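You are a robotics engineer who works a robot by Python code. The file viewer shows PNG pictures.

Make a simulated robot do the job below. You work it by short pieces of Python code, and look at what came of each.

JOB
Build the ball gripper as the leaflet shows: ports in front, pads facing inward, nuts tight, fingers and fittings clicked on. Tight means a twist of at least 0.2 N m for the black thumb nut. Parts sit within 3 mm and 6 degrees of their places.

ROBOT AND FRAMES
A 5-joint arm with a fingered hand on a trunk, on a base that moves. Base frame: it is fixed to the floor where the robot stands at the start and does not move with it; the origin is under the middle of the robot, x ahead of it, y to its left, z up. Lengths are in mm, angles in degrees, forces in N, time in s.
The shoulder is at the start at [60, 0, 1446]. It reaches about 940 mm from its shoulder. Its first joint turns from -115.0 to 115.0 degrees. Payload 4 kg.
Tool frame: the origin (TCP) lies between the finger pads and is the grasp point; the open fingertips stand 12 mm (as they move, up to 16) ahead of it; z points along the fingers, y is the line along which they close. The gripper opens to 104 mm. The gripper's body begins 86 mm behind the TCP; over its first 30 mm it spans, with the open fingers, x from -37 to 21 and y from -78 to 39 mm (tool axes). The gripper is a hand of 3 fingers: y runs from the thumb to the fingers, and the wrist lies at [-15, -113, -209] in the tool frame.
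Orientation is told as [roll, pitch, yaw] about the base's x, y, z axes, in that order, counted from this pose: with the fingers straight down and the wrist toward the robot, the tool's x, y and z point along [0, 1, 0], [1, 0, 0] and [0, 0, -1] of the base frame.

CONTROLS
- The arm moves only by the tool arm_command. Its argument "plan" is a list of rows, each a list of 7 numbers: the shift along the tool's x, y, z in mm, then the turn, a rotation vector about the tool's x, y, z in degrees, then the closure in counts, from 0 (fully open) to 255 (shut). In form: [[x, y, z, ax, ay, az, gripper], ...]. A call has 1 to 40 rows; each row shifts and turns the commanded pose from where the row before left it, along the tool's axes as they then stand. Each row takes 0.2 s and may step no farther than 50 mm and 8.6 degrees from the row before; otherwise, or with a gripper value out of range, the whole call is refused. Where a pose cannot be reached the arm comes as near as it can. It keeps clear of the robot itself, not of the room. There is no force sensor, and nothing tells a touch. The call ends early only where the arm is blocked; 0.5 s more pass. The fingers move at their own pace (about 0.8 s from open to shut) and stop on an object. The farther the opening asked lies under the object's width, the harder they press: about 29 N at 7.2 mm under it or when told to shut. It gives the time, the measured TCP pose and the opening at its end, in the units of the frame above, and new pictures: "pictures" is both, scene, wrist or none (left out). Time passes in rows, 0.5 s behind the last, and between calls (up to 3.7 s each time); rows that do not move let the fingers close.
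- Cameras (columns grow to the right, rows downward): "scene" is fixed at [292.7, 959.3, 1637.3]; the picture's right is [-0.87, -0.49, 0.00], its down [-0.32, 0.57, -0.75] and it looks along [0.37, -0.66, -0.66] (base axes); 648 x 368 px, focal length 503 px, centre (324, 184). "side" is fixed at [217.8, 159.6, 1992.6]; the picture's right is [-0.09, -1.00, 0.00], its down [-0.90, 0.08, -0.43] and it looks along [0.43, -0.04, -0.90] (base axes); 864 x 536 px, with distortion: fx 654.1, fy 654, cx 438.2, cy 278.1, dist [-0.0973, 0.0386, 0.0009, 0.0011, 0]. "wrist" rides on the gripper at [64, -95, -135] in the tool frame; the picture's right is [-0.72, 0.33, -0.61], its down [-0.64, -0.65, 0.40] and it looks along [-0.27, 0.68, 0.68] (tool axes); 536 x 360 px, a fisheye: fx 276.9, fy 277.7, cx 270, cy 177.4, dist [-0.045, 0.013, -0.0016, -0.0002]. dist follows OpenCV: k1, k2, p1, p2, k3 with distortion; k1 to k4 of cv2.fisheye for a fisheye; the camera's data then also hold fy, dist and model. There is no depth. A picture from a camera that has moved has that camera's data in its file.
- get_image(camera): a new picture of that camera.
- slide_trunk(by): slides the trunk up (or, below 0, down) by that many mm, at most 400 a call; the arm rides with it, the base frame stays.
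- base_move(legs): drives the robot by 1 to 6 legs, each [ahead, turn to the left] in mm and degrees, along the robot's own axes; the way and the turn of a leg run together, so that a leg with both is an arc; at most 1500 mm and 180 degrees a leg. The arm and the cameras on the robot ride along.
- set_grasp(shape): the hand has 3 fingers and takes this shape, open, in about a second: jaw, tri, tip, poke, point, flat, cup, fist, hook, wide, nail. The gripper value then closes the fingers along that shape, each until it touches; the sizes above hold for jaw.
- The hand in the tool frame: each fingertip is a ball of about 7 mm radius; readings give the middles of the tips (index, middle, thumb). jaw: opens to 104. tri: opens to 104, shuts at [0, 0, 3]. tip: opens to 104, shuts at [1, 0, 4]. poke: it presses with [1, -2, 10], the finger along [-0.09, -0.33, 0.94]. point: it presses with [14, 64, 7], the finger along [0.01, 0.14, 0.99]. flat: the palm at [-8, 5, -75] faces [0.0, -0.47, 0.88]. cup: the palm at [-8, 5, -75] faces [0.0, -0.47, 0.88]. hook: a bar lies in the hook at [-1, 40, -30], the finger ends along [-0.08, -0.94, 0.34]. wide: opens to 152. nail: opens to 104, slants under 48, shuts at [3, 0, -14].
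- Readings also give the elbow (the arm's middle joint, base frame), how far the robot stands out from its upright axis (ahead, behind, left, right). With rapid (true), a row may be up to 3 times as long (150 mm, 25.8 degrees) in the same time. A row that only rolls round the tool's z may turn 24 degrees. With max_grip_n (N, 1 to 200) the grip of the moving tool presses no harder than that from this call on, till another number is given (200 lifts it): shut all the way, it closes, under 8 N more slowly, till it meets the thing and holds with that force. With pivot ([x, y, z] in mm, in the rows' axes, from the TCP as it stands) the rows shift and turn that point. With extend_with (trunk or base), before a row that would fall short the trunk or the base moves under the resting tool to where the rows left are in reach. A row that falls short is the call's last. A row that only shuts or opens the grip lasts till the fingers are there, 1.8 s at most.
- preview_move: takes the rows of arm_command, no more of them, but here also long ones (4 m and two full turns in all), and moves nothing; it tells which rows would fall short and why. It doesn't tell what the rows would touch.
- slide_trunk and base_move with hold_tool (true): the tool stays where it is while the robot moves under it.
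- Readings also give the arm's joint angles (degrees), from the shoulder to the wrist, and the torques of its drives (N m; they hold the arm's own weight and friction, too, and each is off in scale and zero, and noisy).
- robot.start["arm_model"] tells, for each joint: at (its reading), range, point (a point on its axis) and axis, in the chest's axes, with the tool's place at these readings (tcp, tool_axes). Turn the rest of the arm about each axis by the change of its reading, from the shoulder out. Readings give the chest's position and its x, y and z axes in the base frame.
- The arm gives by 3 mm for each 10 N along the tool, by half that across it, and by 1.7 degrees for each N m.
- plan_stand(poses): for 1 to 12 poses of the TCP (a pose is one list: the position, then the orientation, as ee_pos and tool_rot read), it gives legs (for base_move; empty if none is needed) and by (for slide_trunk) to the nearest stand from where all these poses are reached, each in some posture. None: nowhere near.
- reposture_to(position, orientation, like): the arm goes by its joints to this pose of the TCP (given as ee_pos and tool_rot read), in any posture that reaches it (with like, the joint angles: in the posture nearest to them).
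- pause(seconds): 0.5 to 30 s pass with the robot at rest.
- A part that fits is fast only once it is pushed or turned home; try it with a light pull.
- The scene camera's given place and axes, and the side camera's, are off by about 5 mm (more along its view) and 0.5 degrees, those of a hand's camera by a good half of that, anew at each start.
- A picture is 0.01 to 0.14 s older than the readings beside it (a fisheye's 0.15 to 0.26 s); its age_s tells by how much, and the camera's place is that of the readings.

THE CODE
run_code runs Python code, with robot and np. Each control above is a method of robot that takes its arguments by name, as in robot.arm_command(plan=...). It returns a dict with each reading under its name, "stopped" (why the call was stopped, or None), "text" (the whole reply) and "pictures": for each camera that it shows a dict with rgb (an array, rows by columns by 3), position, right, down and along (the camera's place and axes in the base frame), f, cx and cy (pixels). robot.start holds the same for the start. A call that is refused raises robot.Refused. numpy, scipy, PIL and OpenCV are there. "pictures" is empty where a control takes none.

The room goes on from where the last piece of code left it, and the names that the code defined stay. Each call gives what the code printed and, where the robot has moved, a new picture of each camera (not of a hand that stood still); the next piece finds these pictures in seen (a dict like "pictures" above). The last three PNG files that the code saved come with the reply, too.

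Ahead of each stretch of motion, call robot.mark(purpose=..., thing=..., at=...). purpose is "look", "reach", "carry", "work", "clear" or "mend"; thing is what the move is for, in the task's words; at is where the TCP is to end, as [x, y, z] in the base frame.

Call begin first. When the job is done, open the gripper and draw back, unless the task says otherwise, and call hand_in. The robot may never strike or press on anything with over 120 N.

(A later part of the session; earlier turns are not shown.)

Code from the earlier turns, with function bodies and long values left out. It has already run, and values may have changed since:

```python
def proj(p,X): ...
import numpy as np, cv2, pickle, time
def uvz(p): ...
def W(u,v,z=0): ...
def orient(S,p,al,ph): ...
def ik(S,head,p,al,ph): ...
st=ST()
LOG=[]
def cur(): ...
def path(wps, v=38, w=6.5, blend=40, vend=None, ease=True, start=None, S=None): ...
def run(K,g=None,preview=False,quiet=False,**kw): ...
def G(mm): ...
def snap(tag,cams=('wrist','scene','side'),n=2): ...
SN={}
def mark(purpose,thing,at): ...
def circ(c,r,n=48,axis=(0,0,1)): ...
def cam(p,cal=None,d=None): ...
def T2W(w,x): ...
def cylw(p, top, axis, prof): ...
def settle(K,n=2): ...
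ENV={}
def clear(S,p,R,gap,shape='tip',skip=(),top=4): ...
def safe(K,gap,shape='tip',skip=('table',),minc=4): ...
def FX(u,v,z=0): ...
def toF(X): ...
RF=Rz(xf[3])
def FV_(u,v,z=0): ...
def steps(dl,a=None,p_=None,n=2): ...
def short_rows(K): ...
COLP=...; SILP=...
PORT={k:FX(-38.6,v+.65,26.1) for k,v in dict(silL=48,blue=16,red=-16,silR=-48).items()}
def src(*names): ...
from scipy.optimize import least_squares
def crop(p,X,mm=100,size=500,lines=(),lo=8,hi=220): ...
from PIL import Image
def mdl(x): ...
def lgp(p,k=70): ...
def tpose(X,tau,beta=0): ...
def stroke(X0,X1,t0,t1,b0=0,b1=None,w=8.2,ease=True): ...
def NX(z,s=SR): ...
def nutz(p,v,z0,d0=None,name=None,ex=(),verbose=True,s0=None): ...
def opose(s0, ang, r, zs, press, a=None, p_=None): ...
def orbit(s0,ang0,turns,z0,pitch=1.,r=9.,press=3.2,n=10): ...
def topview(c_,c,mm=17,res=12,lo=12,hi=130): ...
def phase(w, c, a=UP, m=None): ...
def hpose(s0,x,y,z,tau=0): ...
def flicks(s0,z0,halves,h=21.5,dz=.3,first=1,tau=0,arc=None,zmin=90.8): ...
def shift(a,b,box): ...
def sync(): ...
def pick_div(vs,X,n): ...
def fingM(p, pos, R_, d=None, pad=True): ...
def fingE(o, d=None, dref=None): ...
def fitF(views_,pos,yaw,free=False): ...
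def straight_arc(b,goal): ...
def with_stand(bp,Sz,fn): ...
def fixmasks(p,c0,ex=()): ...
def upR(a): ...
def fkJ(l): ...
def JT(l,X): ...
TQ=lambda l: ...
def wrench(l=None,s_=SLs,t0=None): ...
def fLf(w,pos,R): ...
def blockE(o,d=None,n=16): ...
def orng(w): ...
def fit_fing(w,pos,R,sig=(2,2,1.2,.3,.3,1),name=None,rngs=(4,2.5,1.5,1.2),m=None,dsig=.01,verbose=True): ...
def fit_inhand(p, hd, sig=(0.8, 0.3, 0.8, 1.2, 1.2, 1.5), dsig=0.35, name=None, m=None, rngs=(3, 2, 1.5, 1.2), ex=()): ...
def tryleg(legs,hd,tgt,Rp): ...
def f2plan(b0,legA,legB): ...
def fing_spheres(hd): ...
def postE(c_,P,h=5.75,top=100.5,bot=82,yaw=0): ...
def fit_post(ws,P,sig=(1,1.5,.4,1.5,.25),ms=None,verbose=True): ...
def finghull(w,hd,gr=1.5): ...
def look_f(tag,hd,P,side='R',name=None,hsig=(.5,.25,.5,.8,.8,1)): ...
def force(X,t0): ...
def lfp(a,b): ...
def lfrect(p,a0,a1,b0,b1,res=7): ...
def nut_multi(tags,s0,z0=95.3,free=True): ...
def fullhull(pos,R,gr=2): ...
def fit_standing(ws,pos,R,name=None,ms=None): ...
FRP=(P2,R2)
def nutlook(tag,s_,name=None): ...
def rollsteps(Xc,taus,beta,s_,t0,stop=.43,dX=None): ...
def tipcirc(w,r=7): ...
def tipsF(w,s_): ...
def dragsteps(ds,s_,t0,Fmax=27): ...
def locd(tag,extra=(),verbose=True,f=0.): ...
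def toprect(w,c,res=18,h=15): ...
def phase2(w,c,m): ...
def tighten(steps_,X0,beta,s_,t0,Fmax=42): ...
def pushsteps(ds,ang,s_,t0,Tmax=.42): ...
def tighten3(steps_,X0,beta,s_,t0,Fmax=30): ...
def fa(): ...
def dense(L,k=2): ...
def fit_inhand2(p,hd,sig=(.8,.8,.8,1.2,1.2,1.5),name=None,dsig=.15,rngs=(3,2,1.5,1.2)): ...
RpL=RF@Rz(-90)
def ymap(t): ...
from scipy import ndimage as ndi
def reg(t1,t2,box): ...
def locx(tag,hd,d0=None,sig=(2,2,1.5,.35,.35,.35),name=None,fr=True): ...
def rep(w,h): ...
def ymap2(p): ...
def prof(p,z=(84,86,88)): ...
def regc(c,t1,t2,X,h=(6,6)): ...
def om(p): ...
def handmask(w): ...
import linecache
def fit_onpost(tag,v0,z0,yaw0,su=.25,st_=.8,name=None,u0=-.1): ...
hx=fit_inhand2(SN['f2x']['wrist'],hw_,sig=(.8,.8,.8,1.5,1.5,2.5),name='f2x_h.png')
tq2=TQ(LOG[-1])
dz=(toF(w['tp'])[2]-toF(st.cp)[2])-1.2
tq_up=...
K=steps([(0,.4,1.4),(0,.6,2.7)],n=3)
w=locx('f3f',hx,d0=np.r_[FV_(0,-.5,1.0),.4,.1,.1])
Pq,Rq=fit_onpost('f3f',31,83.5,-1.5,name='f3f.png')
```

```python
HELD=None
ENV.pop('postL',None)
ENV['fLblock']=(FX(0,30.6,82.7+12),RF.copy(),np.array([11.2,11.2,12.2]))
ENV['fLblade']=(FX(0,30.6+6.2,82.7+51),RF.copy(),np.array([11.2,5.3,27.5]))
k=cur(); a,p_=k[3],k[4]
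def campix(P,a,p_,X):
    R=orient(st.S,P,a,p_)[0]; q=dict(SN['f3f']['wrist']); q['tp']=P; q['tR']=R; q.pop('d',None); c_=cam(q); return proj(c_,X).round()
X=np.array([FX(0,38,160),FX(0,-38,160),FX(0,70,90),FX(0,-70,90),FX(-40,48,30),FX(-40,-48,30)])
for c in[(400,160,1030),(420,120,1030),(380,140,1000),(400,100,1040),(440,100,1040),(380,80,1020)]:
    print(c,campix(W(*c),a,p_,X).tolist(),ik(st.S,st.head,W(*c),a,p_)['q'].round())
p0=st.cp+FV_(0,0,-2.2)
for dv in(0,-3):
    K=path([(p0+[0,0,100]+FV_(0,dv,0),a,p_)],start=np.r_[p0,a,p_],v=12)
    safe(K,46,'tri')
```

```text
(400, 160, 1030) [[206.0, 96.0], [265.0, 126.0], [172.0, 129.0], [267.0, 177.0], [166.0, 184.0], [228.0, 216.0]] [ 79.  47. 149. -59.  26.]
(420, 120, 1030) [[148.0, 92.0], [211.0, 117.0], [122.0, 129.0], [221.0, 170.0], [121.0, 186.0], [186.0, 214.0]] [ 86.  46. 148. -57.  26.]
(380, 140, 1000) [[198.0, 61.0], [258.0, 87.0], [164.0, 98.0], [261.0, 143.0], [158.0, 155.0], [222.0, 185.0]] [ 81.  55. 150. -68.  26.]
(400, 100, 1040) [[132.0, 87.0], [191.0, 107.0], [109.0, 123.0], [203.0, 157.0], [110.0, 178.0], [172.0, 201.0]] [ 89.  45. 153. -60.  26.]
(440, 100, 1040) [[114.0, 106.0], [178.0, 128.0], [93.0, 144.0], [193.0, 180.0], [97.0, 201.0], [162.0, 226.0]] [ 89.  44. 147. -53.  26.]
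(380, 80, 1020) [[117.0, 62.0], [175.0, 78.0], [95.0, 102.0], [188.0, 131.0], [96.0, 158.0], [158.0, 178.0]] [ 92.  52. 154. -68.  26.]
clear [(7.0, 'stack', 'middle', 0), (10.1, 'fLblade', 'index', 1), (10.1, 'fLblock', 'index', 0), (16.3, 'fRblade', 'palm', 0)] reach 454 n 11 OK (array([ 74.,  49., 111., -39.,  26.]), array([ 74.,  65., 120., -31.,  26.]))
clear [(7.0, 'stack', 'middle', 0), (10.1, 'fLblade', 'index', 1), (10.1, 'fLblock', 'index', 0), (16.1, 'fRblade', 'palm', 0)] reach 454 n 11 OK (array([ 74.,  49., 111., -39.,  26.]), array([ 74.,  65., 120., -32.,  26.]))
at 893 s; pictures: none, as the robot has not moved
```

```python
for c in[(430,40,1000),(420,20,990),(400,20,970),(410,0,990),(420,60,1000)]:
  for aa,pp in((a,p_),(a-8,p_-10),(a,p_-15)):
    I=ik(st.S,st.head,W(*c),aa,pp)
    print(c,round(aa),round(pp),campix(W(*c),aa,pp,X).astype(int).tolist(),I['q'].round(),clear(st.S,W(*c),orient(st.S,W(*c),aa,pp)[0],104,'tri',(),1)[0][:1])
```

```text
(430, 40, 1000) 43 26 [[43, 71], [106, 82], [30, 119], [132, 141], [40, 181], [106, 198]] [ 99.  53. 145. -61.  26.] [(137.7, 'nutR', 'index')]
(430, 40, 1000) 35 16 [[75, 24], [136, 46], [54, 67], [152, 108], [53, 130], [116, 159]] [ 98.  48. 142. -45.  16.] [(127.2, 'nutR', 'index')]
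(430, 40, 1000) 43 11 [[90, 23], [147, 51], [61, 66], [153, 117], [51, 128], [111, 165]] [ 97.  52. 145. -59.  11.] [(127.7, 'nutR', 'index')]
(420, 20, 990) 43 26 [[21, 63], [82, 68], [11, 113], [110, 128], [22, 175], [87, 188]] [102.  56. 145. -64.  26.] [(156.9, 'nutR', 'index')]
(420, 20, 990) 35 16 [[54, 11], [114, 28], [36, 58], [132, 91], [36, 121], [98, 145]] [101.  50. 143. -48.  16.] [(146.6, 'nutR', 'index')]
(420, 20, 990) 43 11 [[72, 7], [128, 31], [45, 53], [136, 98], [36, 116], [95, 149]] [101.  55. 145. -62.  11.] [(145.8, 'nutR', 'index')]
(400, 20, 970) 43 26 [[28, 37], [89, 40], [14, 90], [114, 102], [23, 153], [88, 164]] [102.  62. 145. -70.  26.] [(157.0, 'table', 'middle')]
(400, 20, 970) 35 16 [[65, -14], [127, 1], [43, 36], [141, 66], [41, 99], [104, 122]] [102.  55. 144. -54.  16.] [(149.0, 'stack', 'index')]
(400, 20, 970) 43 11 [[87, -15], [143, 8], [55, 32], [147, 75], [44, 95], [104, 126]] [101.  60. 145. -68.  11.] [(147.7, 'stack', 'index')]
(410, 0, 990) 43 26 [[0, 65], [57, 66], [-8, 116], [87, 124], [5, 176], [67, 185]] [105.  57. 146. -66.  26.] [(177.0, 'table', 'middle')]
(410, 0, 990) 35 16 [[31, 10], [89, 21], [16, 58], [110, 83], [19, 119], [80, 139]] [105.  50. 144. -49.  16.] [(171.2, 'nutR', 'index')]
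(410, 0, 990) 43 11 [[51, 2], [105, 22], [26, 49], [115, 87], [19, 112], [77, 140]] [104.  55. 146. -64.  11.] [(169.8, 'nutR', 'index')]
(420, 60, 1000) 43 26 [[74, 64], [138, 77], [56, 111], [158, 137], [62, 172], [129, 191]] [ 95.  54. 146. -63.  26.] [(124.0, 'nutR', 'index')]
(420, 60, 1000) 35 16 [[107, 21], [169, 47], [82, 63], [179, 109], [77, 124], [140, 156]] [ 95.  48. 144. -46.  16.] [(114.0, 'nutR', 'index')]
(420, 60, 1000) 43 11 [[121, 26], [178, 57], [88, 66], [179, 121], [75, 126], [135, 165]] [ 94.  52. 146. -61.  11.] [(115.4, 'nutR', 'index')]
at 893 s; pictures: none, as the robot has not moved
```

```python
p0=st.cp+FV_(0,.3,-2.2)
K0=np.array([np.r_[p0,a,p_]]*4); g0=[255,255,G(46),G(46)]
pe=W(430,50,1004)
K1=path([(p0+[0,0,108],a,p_),(W(478,175,1036),a-1,p_-1),(pe,39,21)],start=np.r_[p0,a,p_],blend=[28,50],v=34)
g1=[G(46) if kk[2]<1022 and i<8 else 0 for i,kk in enumerate(K1)]
i0=g1.index(0)
ok1=safe(K1[:i0+1],46,'tri'); ok2=safe(K1[i0:],104,'tri',skip=())
K=settle(np.vstack([K0,K1]),2); gs=g0+g1+[0,0]
sr=short_rows(K); print(sr,i0,[uvz(kk[:3]).round().tolist() for kk in K1])
if ok1 and ok2 and not sr[0]:
    mark('clear','orange finger',pe)
    run(K,g=gs,max_grip_n=200)
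    snap('fin',('wrist','side','scene'),3)
    w=locd('fin')
    FLP=fit_standing([w],FX(0,30.6,82.7),RpL)
    fit_standing([w],*FRP)
    Image.fromarray(crop(w,FX(0,0,80),125,1000,lo=10,hi=210)).save('fin_w.png')
    Image.fromarray(np.hstack([crop(cam(SN['fin'][c]),FX(0,0,70),115,900,lo=10,hi=235) for c in('side','scene')])).save('fin_f.png')
```

```text
clear [(10.1, 'fLblade', 'index', 0), (10.3, 'fLblock', 'index', 0), (16.8, 'stack', 'middle', 0), (22.3, 'nutL', 'index', 0)] reach 449 n 4 OK (array([ 74.,  47., 112., -38.,  25.]), array([ 74.,  63., 123., -32.,  26.]))
clear [(26.8, 'fRblade', 'middle', 2), (45.3, 'fLblade', 'index', 1), (81.1, 'fRblock', 'middle', 2), (86.6, 'nutR', 'middle', 4)] reach 398 n 9 OK (array([ 74.,  44., 123., -53.,  21.]), array([ 97.,  50., 144., -32.,  25.]))
([], 'every row is in reach') 3 [[551.0, 250.0, 945.0], [551.0, 250.0, 975.0], [551.0, 250.0, 1008.0], [542.0, 240.0, 1036.0], [519.0, 217.0, 1037.0], [496.0, 192.0, 1036.0], [478.0, 165.0, 1032.0], [463.0, 136.0, 1026.0], [452.0, 106.0, 1018.0], [441.0, 78.0, 1011.0], [434.0, 59.0, 1006.0], [430.0, 50.0, 1004.0]]
t 898.7 stop=None p [ 427.1  -61.8 1004.9] uvz [ 428.63   50.1  1004.9 ] err(uvz) [-1.37  0.1   0.9 ] erot [ 0.06 -0.03 -0.09] gap 96.4
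   al,ph,psi,off [ 39.03  21.15 -16.82  -0.05] S [  69.21   35.47 1365.6 ] head 79.7 q [ 96.6  49.5 144.6 -53.2  21. ] tq [ -0.22 -12.14  -0.3   -0.76   0.03] tips [[8.6, 56.8, 4.1], [-7.5, 58.4, 3.6], [-0.4, -59.2, 1.3]]
true-cmd [-0.38  0.21  2.9 ] d [ 0.99 -0.15  2.    0.1   0.17  0.1 ] n [89, 153]
finger at F [ 0.09 31.61 82.52] rot [-0.5   2.15 -0.37] sd [0.37 0.26 0.45 0.27 0.28 0.47] [185]
finger at F [ -0.07 -30.96  81.46] rot [-0.09  2.62  0.46] sd [0.37 0.19 0.45 0.16 0.3  0.43] [181]
at 902 s; pictures: scene, wrist, side, fin_w.png, fin_f.png
```

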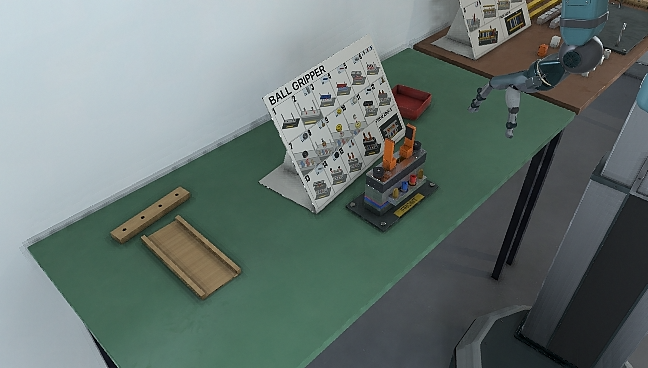

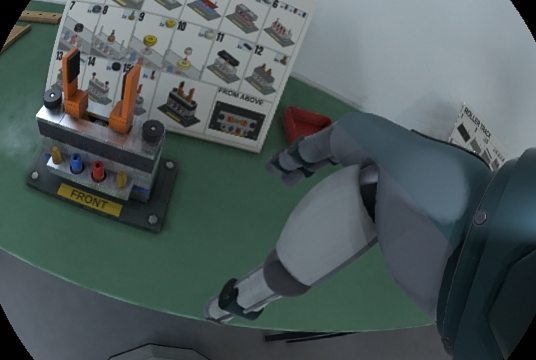

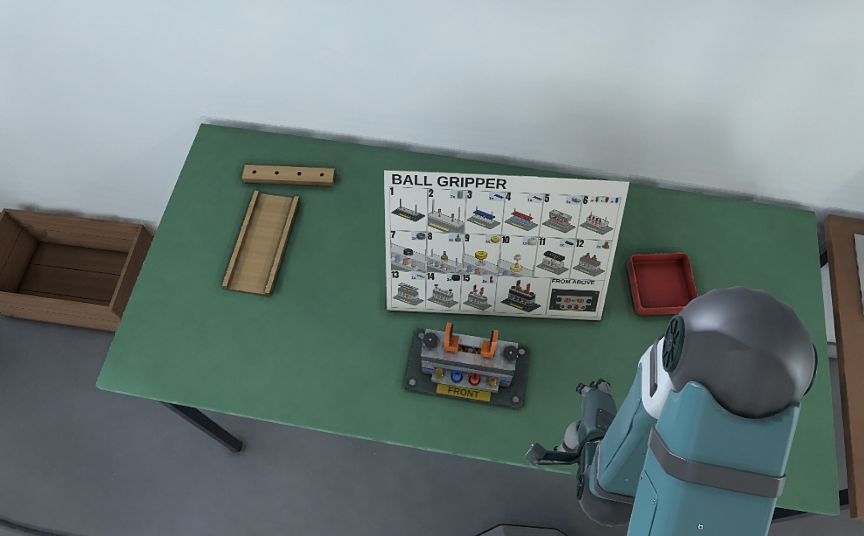

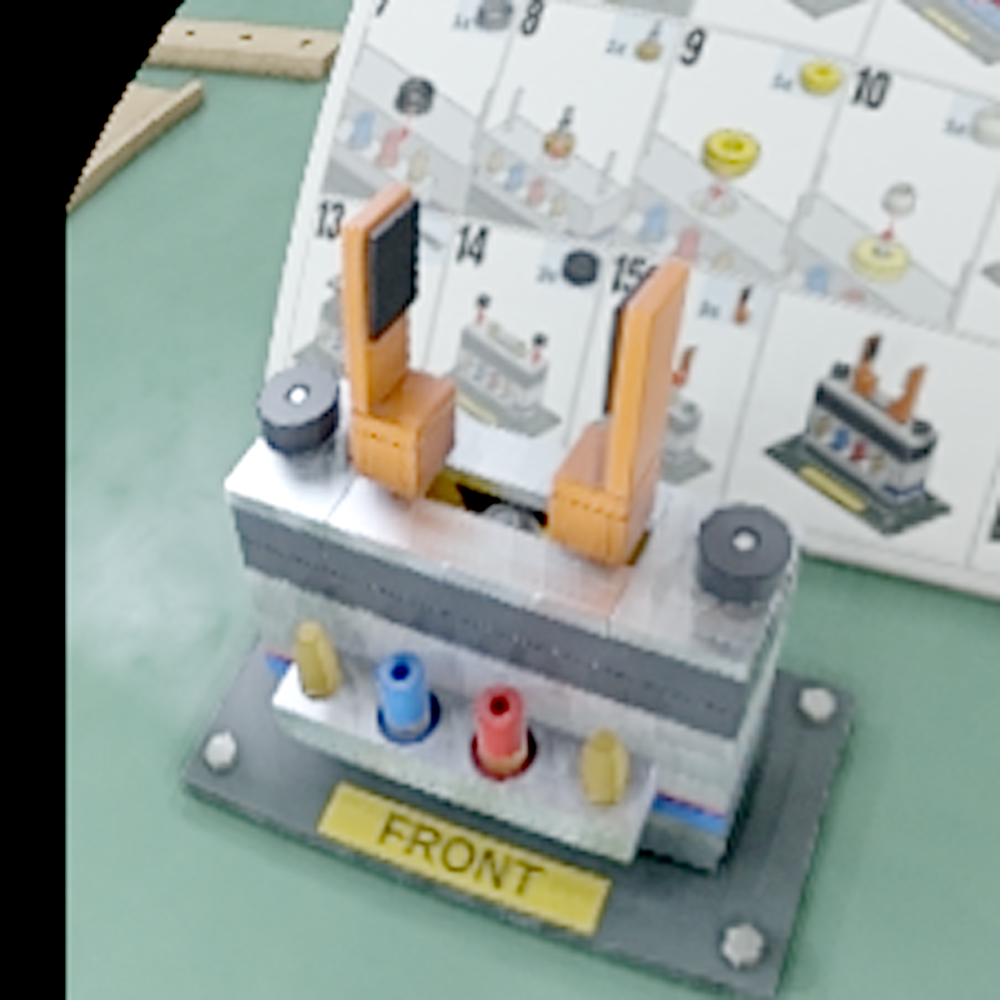

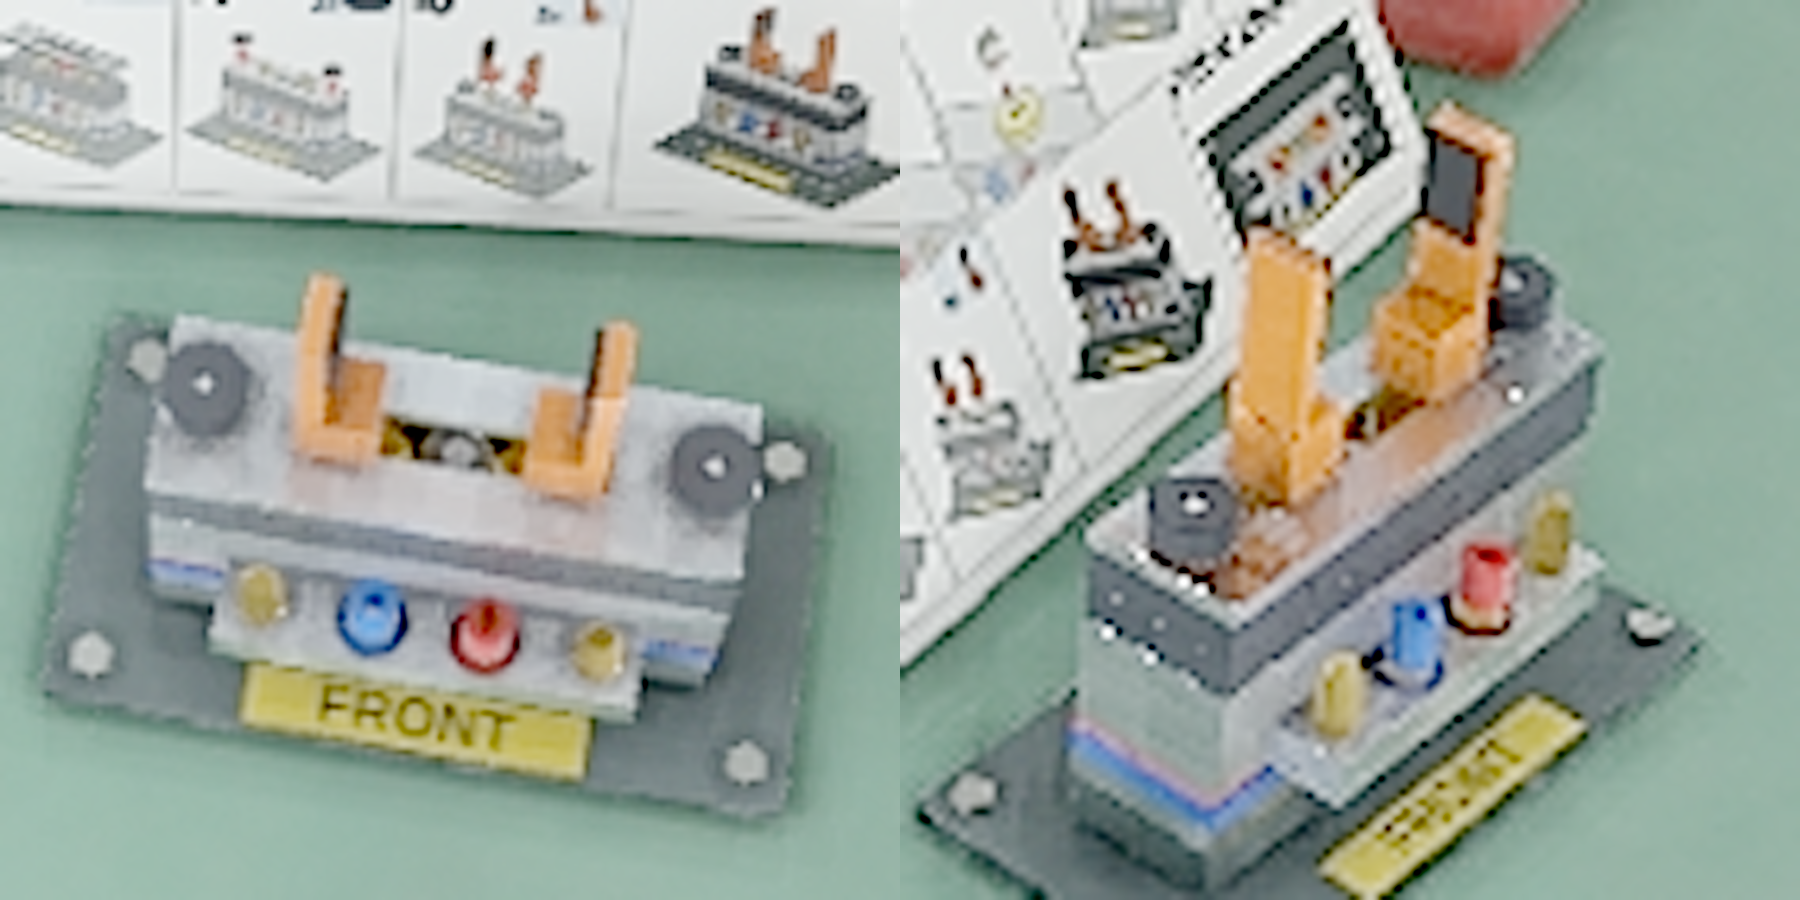

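```python
def forceL(i,i0):
    l=LOG[i]; J=JT(l,np.array(l['ee_pos'])); t0=np.mean([TQ(LOG[j]) for j in i0],0); d=TQ(l)-t0; wg=1/np.array([.25,.6,.4,.08,.035])
    A=J[:,[0,1,2]]; x=np.linalg.lstsq(A*wg[:,None],d*wg,rcond=None)[0]
    print(i,round(l['clock'],1),'gap',l['finger_gap'],'cmd',toF(l['cp']).round(1),'read z %.1f'%toF(np.array(l['ee_pos']))[2],'F',x.round(1),'res',(d-A@x).round(2),'tips',l['fingertips'][0],l['fingertips'][2])
for nm,rng,b in(('silR',range(75,83),[68,73,75,82]),('red',range(86,98),[86,87,91,92,97]),('blue',range(101,113),[102,107,108,112]),('silL',range(145,150),[145,146])):
    print(nm)
    for i in rng: forceL(i,b)
ks=[k_ for k_ in linecache.cache if k_.startswith('code') and any(t in ''.join(linecache.getlines(k_)) for t in("'pred'","'qred'","'pblue'","'qblue'","'g1'","'g2'","'g3'","'g4'","'g5'","'g6'","'g7'","'g8'","'p'+"))]
print(ks)
```

```text
silR
75 184.2 gap 5.3 cmd [-38.3 -49.4  56.7] read z 57.3 F [-0.4 -0.2 -0.4] res [ 0.    0.01  0.   -0.    0.  ] tips [1.4, 11.2, 4.3] [0.5, -11.6, 3.4]
76 185.3 gap 5.2 cmd [-38.3 -49.4  49.2] read z 51.8 F [-0.5 -0.3  2.9] res [ 0.17 -0.34 -0.06  0.03  0.03] tips [1.4, 11.2, 4.3] [0.7, -11.3, 3.2]
77 186.8 gap 5.2 cmd [-40.  -51.5  48. ] read z 49.5 F [-0.   0.9  0.6] res [ 0.01 -0.11 -0.01  0.01  0.  ] tips [1.4, 11.2, 4.3] [0.7, -11.3, 3.2]
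78 188.0 gap 5.3 cmd [-39.3 -47.3  43.5] read z 44.9 F [-0.4 -2.5  0.8] res [-0.03  0.04  0.01 -0.01 -0.01] tips [1.7, 11.5, 4.0] [0.7, -11.3, 3.2]
79 189.1 gap 5.1 cmd [-39.3 -46.5  36.5] read z 41.6 F [-0.9 -3.8 11.6] res [-0.02 -0.26 -0.02  0.01 -0.  ] tips [1.2, 11.0, 4.3] [-0.5, -9.9, 3.1]
80 190.1 gap 4.8 cmd [-39.3 -46.5  46. ] read z 45.9 F [-0.2 -4.  -4.5] res [ 0.18 -0.52 -0.07  0.04  0.04] tips [-0.4, 12.2, 5.0] [-1.1, -9.0, 3.2]
81 190.8 gap 4.7 cmd [-39.3 -47.5  49.5] read z 46.5 F [-1.4 -2.7 -3.5] res [ 0.19 -0.14 -0.04  0.02  0.04] tips [1.2, 11.7, 5.3] [-0.2, -9.2, 3.3]
82 191.7 gap 25.0 cmd [-39.3 -47.5  47.5] read z 46.6 F [ 0.8 -0.  -0.6] res [-0.1  -0.12  0.01 -0.   -0.02] tips [0.2, 20.9, 4.1] [-0.1, -20.9, 4.1]
red
86 205.1 gap 5.4 cmd [-39.8 -16.5  57.8] read z 59.7 F [ 0.1 -0.2 -0.7] res [-0.08 -0.11  0.01 -0.   -0.01] tips [1.6, 10.9, 4.9] [1.4, -11.5, 2.9]
87 206.4 gap 4.6 cmd [-39.8 -19.3  47.8] read z 50.4 F [-0.5 -0.5 -1.7] res [ 0.14  0.06 -0.02  0.01  0.03] tips [1.6, 10.9, 4.9] [0.2, -11.9, 3.1]
88 207.4 gap 4.5 cmd [-38.8 -16.5  41.8] read z 43.0 F [2.1 0.4 4.4] res [ 0.05  0.33  0.   -0.01  0.01] tips [2.3, 9.7, 4.9] [0.2, -11.9, 3.1]
89 208.6 gap 6.3 cmd [-38.8 -16.   33.3] read z 39.1 F [ 1.4 -0.6 15.9] res [-0.08 -0.18  0.01  0.   -0.02] tips [0.7, 9.3, 3.1] [0.2, -11.9, 3.1]
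90 209.8 gap 6.2 cmd [-38.8 -16.   46.8] read z 48.5 F [-0.1 -1.1  0.5] res [ 0.15  0.11 -0.02  0.01  0.03] tips [1.1, 11.1, 3.4] [0.8, -11.7, 2.5]
91 210.8 gap 19.3 cmd [-38.8 -14.8  45.8] read z 45.7 F [ 0.3 -0.1  0.1] res [-0.11 -0.2   0.01  0.   -0.02] tips [0.3, 17.0, 4.1] [0.3, -18.0, 2.9]
92 211.4 gap 18.8 cmd [-38.8 -16.3  47.8] read z 46.8 F [0.3 0.6 1.7] res [ 0.09 -0.17 -0.02  0.02  0.02] tips [0.3, 17.0, 4.1] [0.3, -18.0, 2.9]
93 212.7 gap 5.8 cmd [-38.8 -16.3  47.8] read z 46.7 F [-0.3 -1.9 -0.9] res [ 0.08  0.48  0.01 -0.02  0.01] tips [1.4, 10.1, 4.7] [0.4, -11.0, 3.2]
94 213.9 gap 6.3 cmd [-38.8 -15.5  34.8] read z 43.4 F [-0.6 -2.6 17. ] res [-0.09  0.65  0.03 -0.04 -0.02] tips [1.4, 10.1, 4.7] [-0.6, -11.7, 3.0]
95 215.3 gap 6.2 cmd [-38.8 -15.5  48.3] read z 46.5 F [ 1.8 -3.4 -4.5] res [-0.09  0.18  0.02 -0.02 -0.02] tips [2.1, 11.0, 4.7] [-0.4, -11.1, 2.7]
96 216.2 gap 5.7 cmd [-38.3 -17.5  49.1] read z 47.0 F [ 3.  -0.5 -3.9] res [ 0.02 -0.18 -0.01  0.01  0.  ] tips [2.1, 11.0, 4.7] [-0.1, -11.9, 2.7]
97 217.1 gap 22.7 cmd [-38.3 -14.5  47.1] read z 46.8 F [-0.2  0.1  0.6] res [-0.04  0.43  0.02 -0.03 -0.01] tips [0.9, 18.9, 4.3] [-0.3, -19.4, 2.8]
blue
101 230.5 gap 10.2 cmd [-39.8  15.5  59. ] read z 59.8 F [ 0.  -0.4  0.2] res [-0.01  0.72  0.   -0.03 -0.  ] tips [0.9, 12.0, 4.0] [1.0, -11.0, 2.9]
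102 231.8 gap 10.2 cmd [-36.6  14.2  50.2] read z 50.4 F [-0.6 -0.1 -0.2] res [-0.07 -0.03  0.01 -0.   -0.01] tips [0.9, 12.0, 4.0] [1.0, -11.0, 2.9]
103 233.1 gap 10.3 cmd [-37.1  14.2  45.2] read z 47.4 F [-0.8  0.6  1.7] res [-0.04  0.03  0.   -0.   -0.01] tips [0.9, 12.0, 4.0] [1.0, -11.0, 2.9]
104 234.2 gap 11.0 cmd [-37.1  14.9  33.4] read z 40.9 F [ 4.2  1.  17.4] res [-0.2   0.31  0.02 -0.03 -0.03] tips [1.5, 8.2, 1.4] [2.7, -9.0, 1.6]
105 235.5 gap 9.5 cmd [-38.6  13.7  47.9] read z 47.4 F [ 9.1  0.8 -4.1] res [-0.14 -0.28  0.02  0.   -0.02] tips [1.3, 7.8, 3.1] [4.1, -7.5, 1.9]
106 236.6 gap 16.9 cmd [-38.6  14.5  46.4] read z 46.9 F [ 0.5 -0.2 -0.4] res [-0.06  0.4   0.   -0.02 -0.01] tips [0.9, 12.6, 2.8] [4.8, -13.7, 2.9]
107 237.8 gap 25.1 cmd [-39.3  17.8  46.4] read z 46.4 F [0.8 0.5 0.9] res [ 0.15 -0.36 -0.01  0.03  0.02] tips [-0.1, 19.6, 4.9] [-0.3, -20.4, 3.4]
108 238.8 gap 19.1 cmd [-39.3  14.6  46.4] read z 46.6 F [-0.   0.1 -0.3] res [-0.01  0.11  0.   -0.01 -0.  ] tips [-0.3, 15.5, 3.6] [0.4, -17.7, 2.0]
109 240.1 gap 8.7 cmd [-39.3  14.6  46.4] read z 46.2 F [-0.7 -0.7  1. ] res [-0.04  0.22  0.   -0.01 -0.01] tips [3.9, 10.1, 3.3] [-3.1, -10.7, 1.8]
110 241.4 gap 8.6 cmd [-39.3  15.4  33.6] read z 37.6 F [-0.1 -0.5 13.1] res [ 0.02  0.76 -0.02 -0.03  0.  ] tips [2.4, 9.9, 4.7] [0.4, -11.1, 2.0]
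111 242.7 gap 8.7 cmd [-39.3  14.1  45.1] read z 43.1 F [-1.4 -0.1 -5.4] res [-0.04  0.67 -0.   -0.03 -0.01] tips [1.7, 11.6, 4.5] [1.5, -12.4, 3.4]
112 244.1 gap 21.9 cmd [-39.3  18.1  50.1] read z 51.0 F [-0.1 -0.4 -0.3] res [-0.07  0.27  0.   -0.02 -0.01] tips [0.2, 18.9, 4.1] [0.7, -19.0, 2.6]
silL
145 346.1 gap 10.0 cmd [-38.9  47.6  55.7] read z 55.5 F [-0.2 -0.3 -0.3] res [ 0.02 -0.48  0.04  0.02  0.  ] tips [1.8, 10.9, 3.8] [-0.3, -11.6, 2.8]
146 347.4 gap 10.0 cmd [-37.5  46.9  48.2] read z 47.4 F [0.2 0.3 0.3] res [-0.02  0.48 -0.04 -0.02 -0.  ] tips [1.8, 10.9, 3.8] [-0.3, -11.6, 2.8]
147 349.0 gap 8.6 cmd [-38.4  47.7  33.9] read z 39.3 F [-0.1  0.6 19.1] res [ 0.04 -0.08  0.    0.01  0.01] tips [1.8, 10.9, 3.8] [-0.3, -10.6, 2.4]
148 350.0 gap 7.6 cmd [-38.4  46.7  45.4] read z 42.8 F [-1.4  1.1 -2.4] res [-0.16  0.41 -0.02 -0.03 -0.02] tips [1.8, 10.9, 3.8] [-0.1, -11.5, 2.8]
149 351.5 gap 20.1 cmd [-38.4  47.2  42.9] read z 41.5 F [-0.1  3.2  3.1] res [-0.05  0.13 -0.01 -0.01 -0.01] tips [2.1, 15.2, 2.6] [-0.1, -16.5, 2.4]
['code129', 'code130', 'code132', 'code133', 'code134', 'code135', 'code136', 'code137', 'code138', 'code139', 'code202', 'code575']
at 902 s; pictures: none, as the robot has not moved
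```

```python
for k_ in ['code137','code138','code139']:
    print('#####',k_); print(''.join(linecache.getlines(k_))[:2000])
print({k_:toF(v).round(2) for k_,v in PORT.items()}); print(COLP,SILP); src('fitL','cylw')
ims=[]
for t in('g2','g3','g4','g5','g6','g7','g8'):
    w_=cam(SN[t]['wrist']); im=crop(w_,PORT['red']+[0,0,10],24,450,lines=[circ(PORT['red'],7),circ(PORT['red']+[0,0,19.5],7)],lo=10,hi=200); cv2.putText(im,t,(5,25),0,1,(255,255,0),2); ims.append(im)
w_=cam(SN['fin']['wrist']); ims.append(crop(w_,PORT['red']+[0,0,10],24,450,lines=[circ(PORT['red'],7),circ(PORT['red']+[0,0,19.5],7)],lo=10,hi=200))
Image.fromarray(np.vstack([np.hstack(ims[:4]),np.hstack(ims[4:])])).save('red_hist.png')
```

```text
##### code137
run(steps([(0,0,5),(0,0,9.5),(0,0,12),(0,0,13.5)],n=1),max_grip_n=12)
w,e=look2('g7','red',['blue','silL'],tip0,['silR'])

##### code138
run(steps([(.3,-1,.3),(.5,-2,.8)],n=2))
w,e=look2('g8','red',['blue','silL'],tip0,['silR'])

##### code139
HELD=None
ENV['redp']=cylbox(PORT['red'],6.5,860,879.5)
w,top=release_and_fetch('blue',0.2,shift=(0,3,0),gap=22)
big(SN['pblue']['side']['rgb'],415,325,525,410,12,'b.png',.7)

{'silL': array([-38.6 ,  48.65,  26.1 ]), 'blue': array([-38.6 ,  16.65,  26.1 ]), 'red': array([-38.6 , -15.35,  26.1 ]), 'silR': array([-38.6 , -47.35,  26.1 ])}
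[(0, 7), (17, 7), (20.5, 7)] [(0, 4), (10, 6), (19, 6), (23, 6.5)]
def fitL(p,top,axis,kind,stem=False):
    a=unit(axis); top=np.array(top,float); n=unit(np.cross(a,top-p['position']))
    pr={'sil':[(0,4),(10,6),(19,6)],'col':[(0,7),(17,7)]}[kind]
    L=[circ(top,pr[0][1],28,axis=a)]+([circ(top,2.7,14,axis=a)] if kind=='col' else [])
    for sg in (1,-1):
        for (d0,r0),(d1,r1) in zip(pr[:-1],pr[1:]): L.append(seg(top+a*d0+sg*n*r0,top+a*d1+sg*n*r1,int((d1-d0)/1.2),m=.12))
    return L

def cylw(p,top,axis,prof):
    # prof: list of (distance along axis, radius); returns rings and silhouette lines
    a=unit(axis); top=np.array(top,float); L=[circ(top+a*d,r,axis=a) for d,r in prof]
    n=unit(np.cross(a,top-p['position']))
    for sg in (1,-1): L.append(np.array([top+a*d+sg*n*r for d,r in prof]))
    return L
at 902 s; pictures: red_hist.png
```

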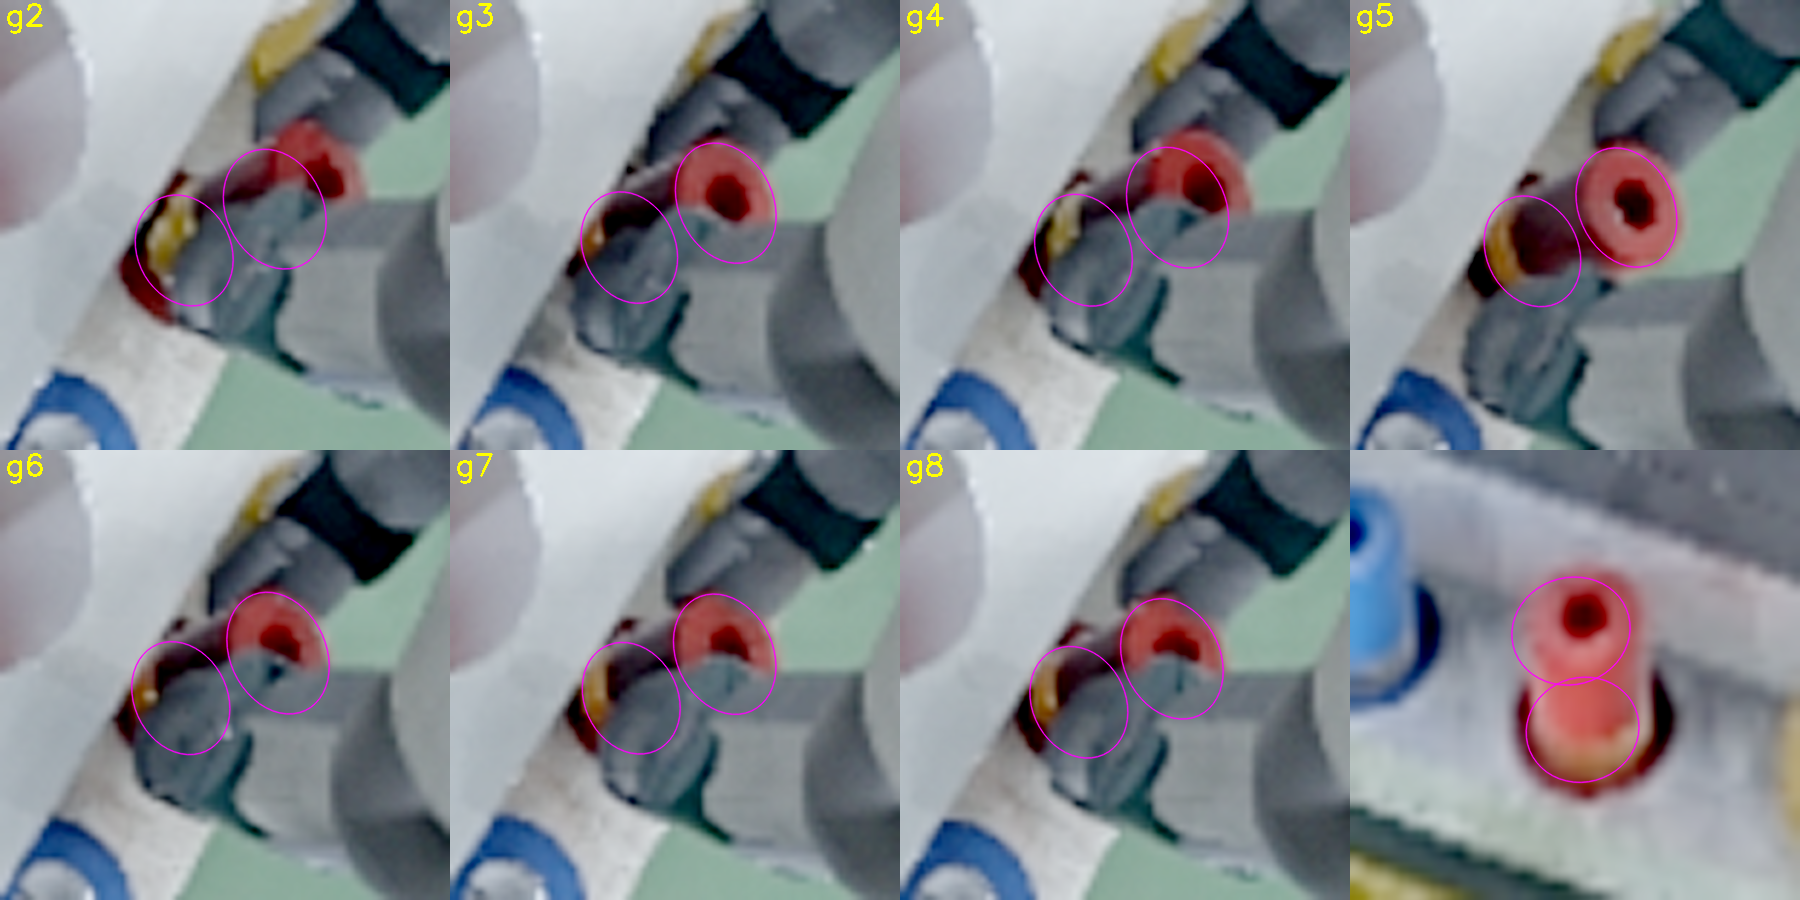

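```python
for t in('f2z','f2g'):
    p=SN[t]['wrist']; p['d']=SN['f2_a']['wrist']['d'].copy()
    try: locd(t,extra=[])
    except Exception as e: print(e)
def fl(w):
    L=[]
    for k_ in PORT:
        if k_[:3]=='sil': L+=cylw(w,PORT[k_]+[0,0,22],[0,0,-1],[(0,4),(10,6),(19,6)])
        else: L+=cylw(w,PORT[k_]+[0,0,19.5],[0,0,-1],[(0,2.7),(0,6.5),(19.5,6.5)])
    return L
ims=[];ims0=[]
for t in('f2_a','f2h','f2i','fin'):
    w_=cam(SN[t]['wrist']); print(t,toF(w_['position']).round())
    ims.append(crop(w_,FX(-38.6,0,36),58,900,lines=fl(w_),lo=10,hi=210)[225:675]); ims0.append(crop(w_,FX(-38.6,0,36),58,900,lo=10,hi=210)[225:675])
Image.fromarray(np.vstack([np.hstack([a_,b_]) for a_,b_ in zip(ims,ims0)])).save('fit_views.png')
```

```text
true-cmd [-0.6   2.46  2.27] d [ 0.07  3.85  2.68  0.25  0.38 -0.03] n [61, 123]
true-cmd [0.96 1.21 0.82] d [-0.44  0.94  1.53  0.07  0.   -0.09] n [62, 121]
f2_a [-108.  230.  134.]
f2h [-108.  229.  226.]
f2i [-307. -129.  224.]
fin [-204. -112.  320.]
at 902 s; pictures: fit_views.png
```

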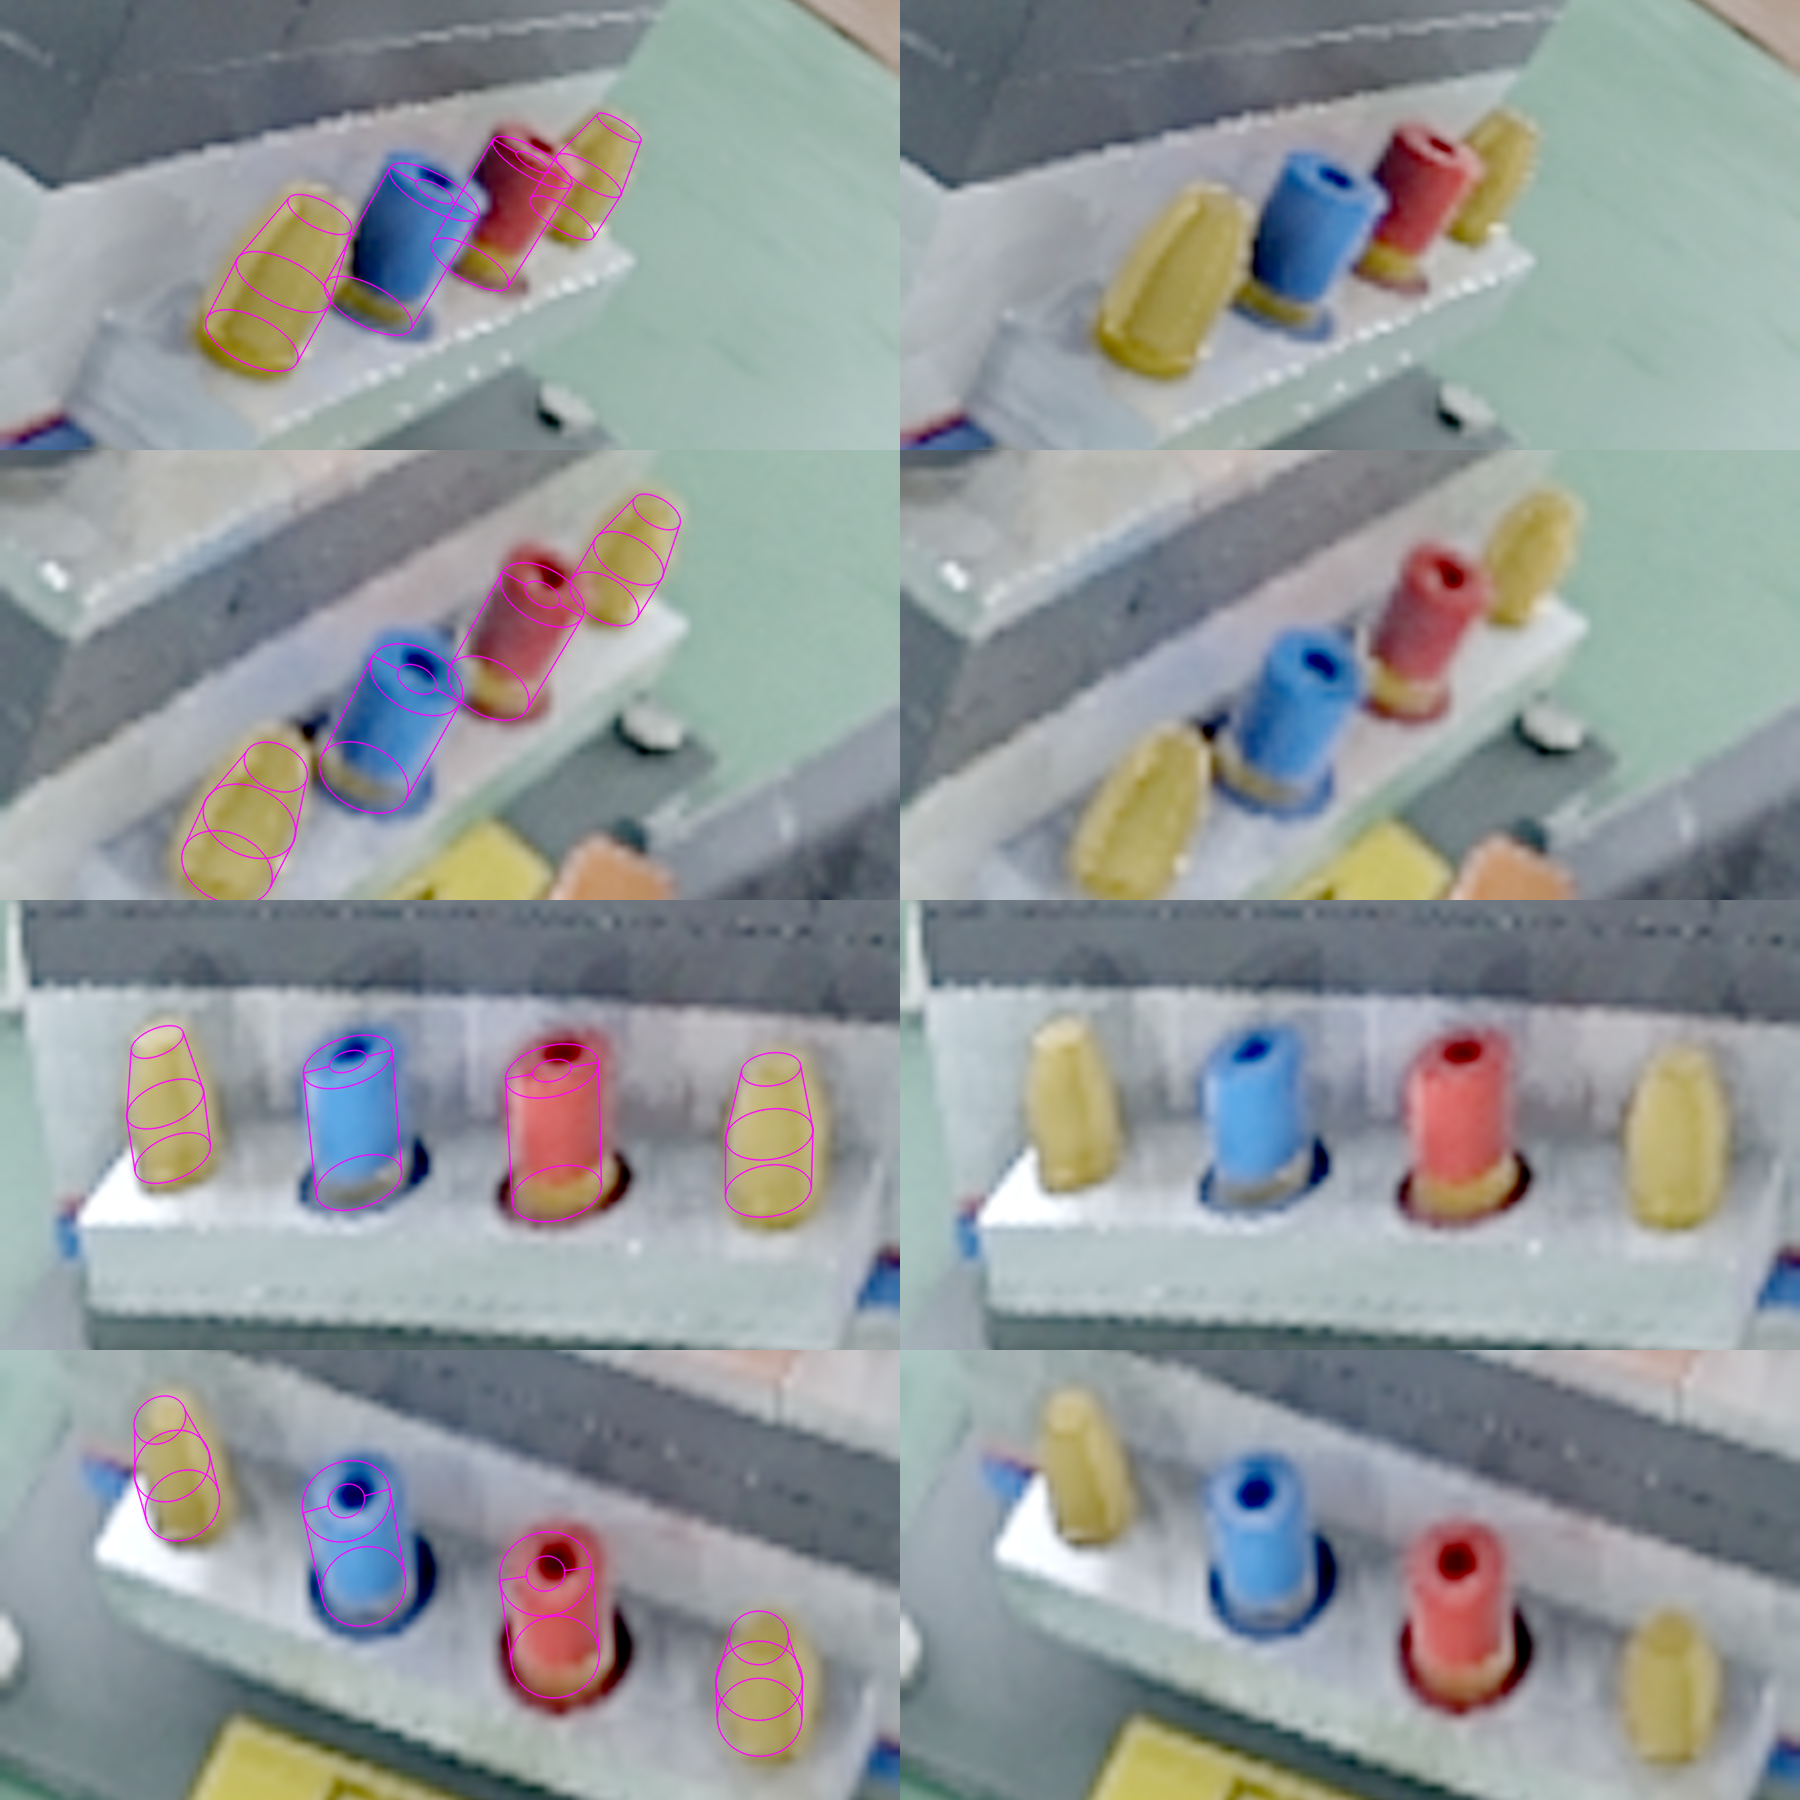

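```python
def hole_px(w,k_,z=21,R=4.2):
    I=np.asarray(w['rgb'],np.float32); ch=I[...,0] if k_=='red' else I[...,2]
    q=proj(w,PORT[k_]+[0,0,z])[0]; s_=np.linalg.norm(proj(w,PORT[k_]+[0,0,z]+w['right']*1.)[0]-q)
    for it in range(4):
        yy,xx=np.mgrid[-40:41,-40:41]/40*R*s_; V=ndi.map_coordinates(ch,[yy+q[1],xx+q[0]],order=3)
        # keep the disc of the top face only
        e1=proj(w,PORT[k_]+[0,0,z]+FV_(1,0,0))[0]-proj(w,PORT[k_]+[0,0,z])[0]; e2=proj(w,PORT[k_]+[0,0,z]+FV_(0,1,0))[0]-proj(w,PORT[k_]+[0,0,z])[0]
        uv=np.linalg.solve(np.c_[e1,e2],np.stack([xx.ravel(),yy.ravel()])).reshape(2,81,81); m=np.hypot(*uv)<R+.3
        hi=np.percentile(V[m],75); lo=V[m].min(); wt=np.clip((hi+lo)/2+.15*(hi-lo)-V,0,None)*m
        q=q+[(wt*xx).sum()/wt.sum(),(wt*yy).sum()/wt.sum()]
    return q
views=['f2_a','f2h','f2_2','f2_1','f2i','fin','f2j','f2k','f2l','f2p','f2x','f2t','f3b','f3e','f1_e','f1_f','f1_l']
obs={}
for t in views:
    p=SN[t]['wrist']
    if 'd' not in p: continue
    w_=cam(p)
    try: qs={k_:hole_px(w_,k_) for k_ in('red','blue')}
    except Exception as e: print(t,e); continue
    d_={k_:qs[k_]-proj(w_,PORT[k_]+[0,0,21])[0] for k_ in qs}
    obs[t]=(w_,qs); print(t,toF(w_['position']).round(),{k_:v.round(2).tolist() for k_,v in d_.items()},'px/mm z',(proj(w_,PORT['red']+[0,0,22])-proj(w_,PORT['red']+[0,0,21]))[0].round(2))
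def tri_(k_,ts):
    f=lambda x:np.concatenate([proj(obs[t][0],PORT[k_]+FV_(*x))[0]-obs[t][1][k_] for t in ts])
    s_=least_squares(f,[0,0,21.],loss='soft_l1',f_scale=.4); return s_.x.round(2),np.abs(s_.fun).mean().round(2)
for ts in (list(obs),['f2_a','f2h','f2i','fin'],['f2_a','f2h','f2j','f2k','f2l']):
    print([tri_(k_,[t for t in ts if t in obs]) for k_ in('red','blue')])
```

```text
f2_a [-108.  230.  134.] {'red': [0.4, -1.38], 'blue': [-0.26, -0.62]} px/mm z [ 0.5  -0.81]
f2h [-108.  229.  226.] {'red': [0.59, -1.43], 'blue': [0.2, -0.84]} px/mm z [ 0.37 -0.63]
f2_2 [-103.  220.  230.] {'red': [0.17, -1.81], 'blue': [-0.4, -1.03]} px/mm z [ 0.39 -0.61]
f2_1 [-207.  112.  231.] {'red': [1.77, -1.16], 'blue': [0.94, -0.55]} px/mm z [ 0.32 -0.68]
f2i [-307. -129.  224.] {'red': [1.25, -1.0], 'blue': [0.74, -0.46]} px/mm z [-0.02 -0.72]
fin [-204. -112.  320.] {'red': [1.3, -0.63], 'blue': [1.26, -0.16]} px/mm z [-0.05 -0.5 ]
f2j [-96.  49. 279.] {'red': [2.64, 0.07], 'blue': [1.87, -0.11]} px/mm z [ 0.38 -0.14]
f2k [-99.  46. 268.] {'red': [2.89, -0.16], 'blue': [1.91, -0.23]} px/mm z [ 0.4  -0.16]
f2l [-99.  46. 260.] {'red': [2.72, 0.1], 'blue': [2.15, 0.08]} px/mm z [ 0.43 -0.18]
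f2p [-99.  48. 271.] {'red': [2.64, -0.26], 'blue': [2.24, -0.2]} px/mm z [ 0.4  -0.16]
f2x [-102.   47.  271.] {'red': [2.87, 0.03], 'blue': [2.12, 0.2]} px/mm z [ 0.4  -0.17]
f2t [-101.   47.  246.] {'red': [2.8, -0.04], 'blue': [2.15, -0.08]} px/mm z [ 0.49 -0.21]
f3b [-105.   46.  244.] {'red': [2.88, -0.02], 'blue': [2.1, 0.15]} px/mm z [ 0.5  -0.21]
f3e [-105.   46.  241.] {'red': [2.73, 0.16], 'blue': [1.92, 0.16]} px/mm z [ 0.52 -0.22]
f1_e [-95.  67. 244.] {'red': [2.24, 0.82], 'blue': [1.29, 0.61]} px/mm z [0.56 0.05]
f1_f [-100.   66.  232.] {'red': [2.22, 0.9], 'blue': [1.47, 0.13]} px/mm z [0.63 0.03]
f1_l [-78.  37. 231.] {'red': [2.56, 0.35], 'blue': [0.9, 0.49]} px/mm z [ 0.44 -0.12]
[(array([ 0.65, -1.79, 21.91]), np.float64(0.18)), (array([ 0.76, -1.37, 20.83]), np.float64(0.23))]
[(array([ 0.75, -1.46, 21.96]), np.float64(0.04)), (array([ 0.76, -1.11, 20.99]), np.float64(0.13))]
[(array([ 0.79, -2.05, 21.64]), np.float64(0.1)), (array([ 0.87, -1.5 , 20.74]), np.float64(0.09))]
at 902 s; pictures: none, as the robot has not moved
```

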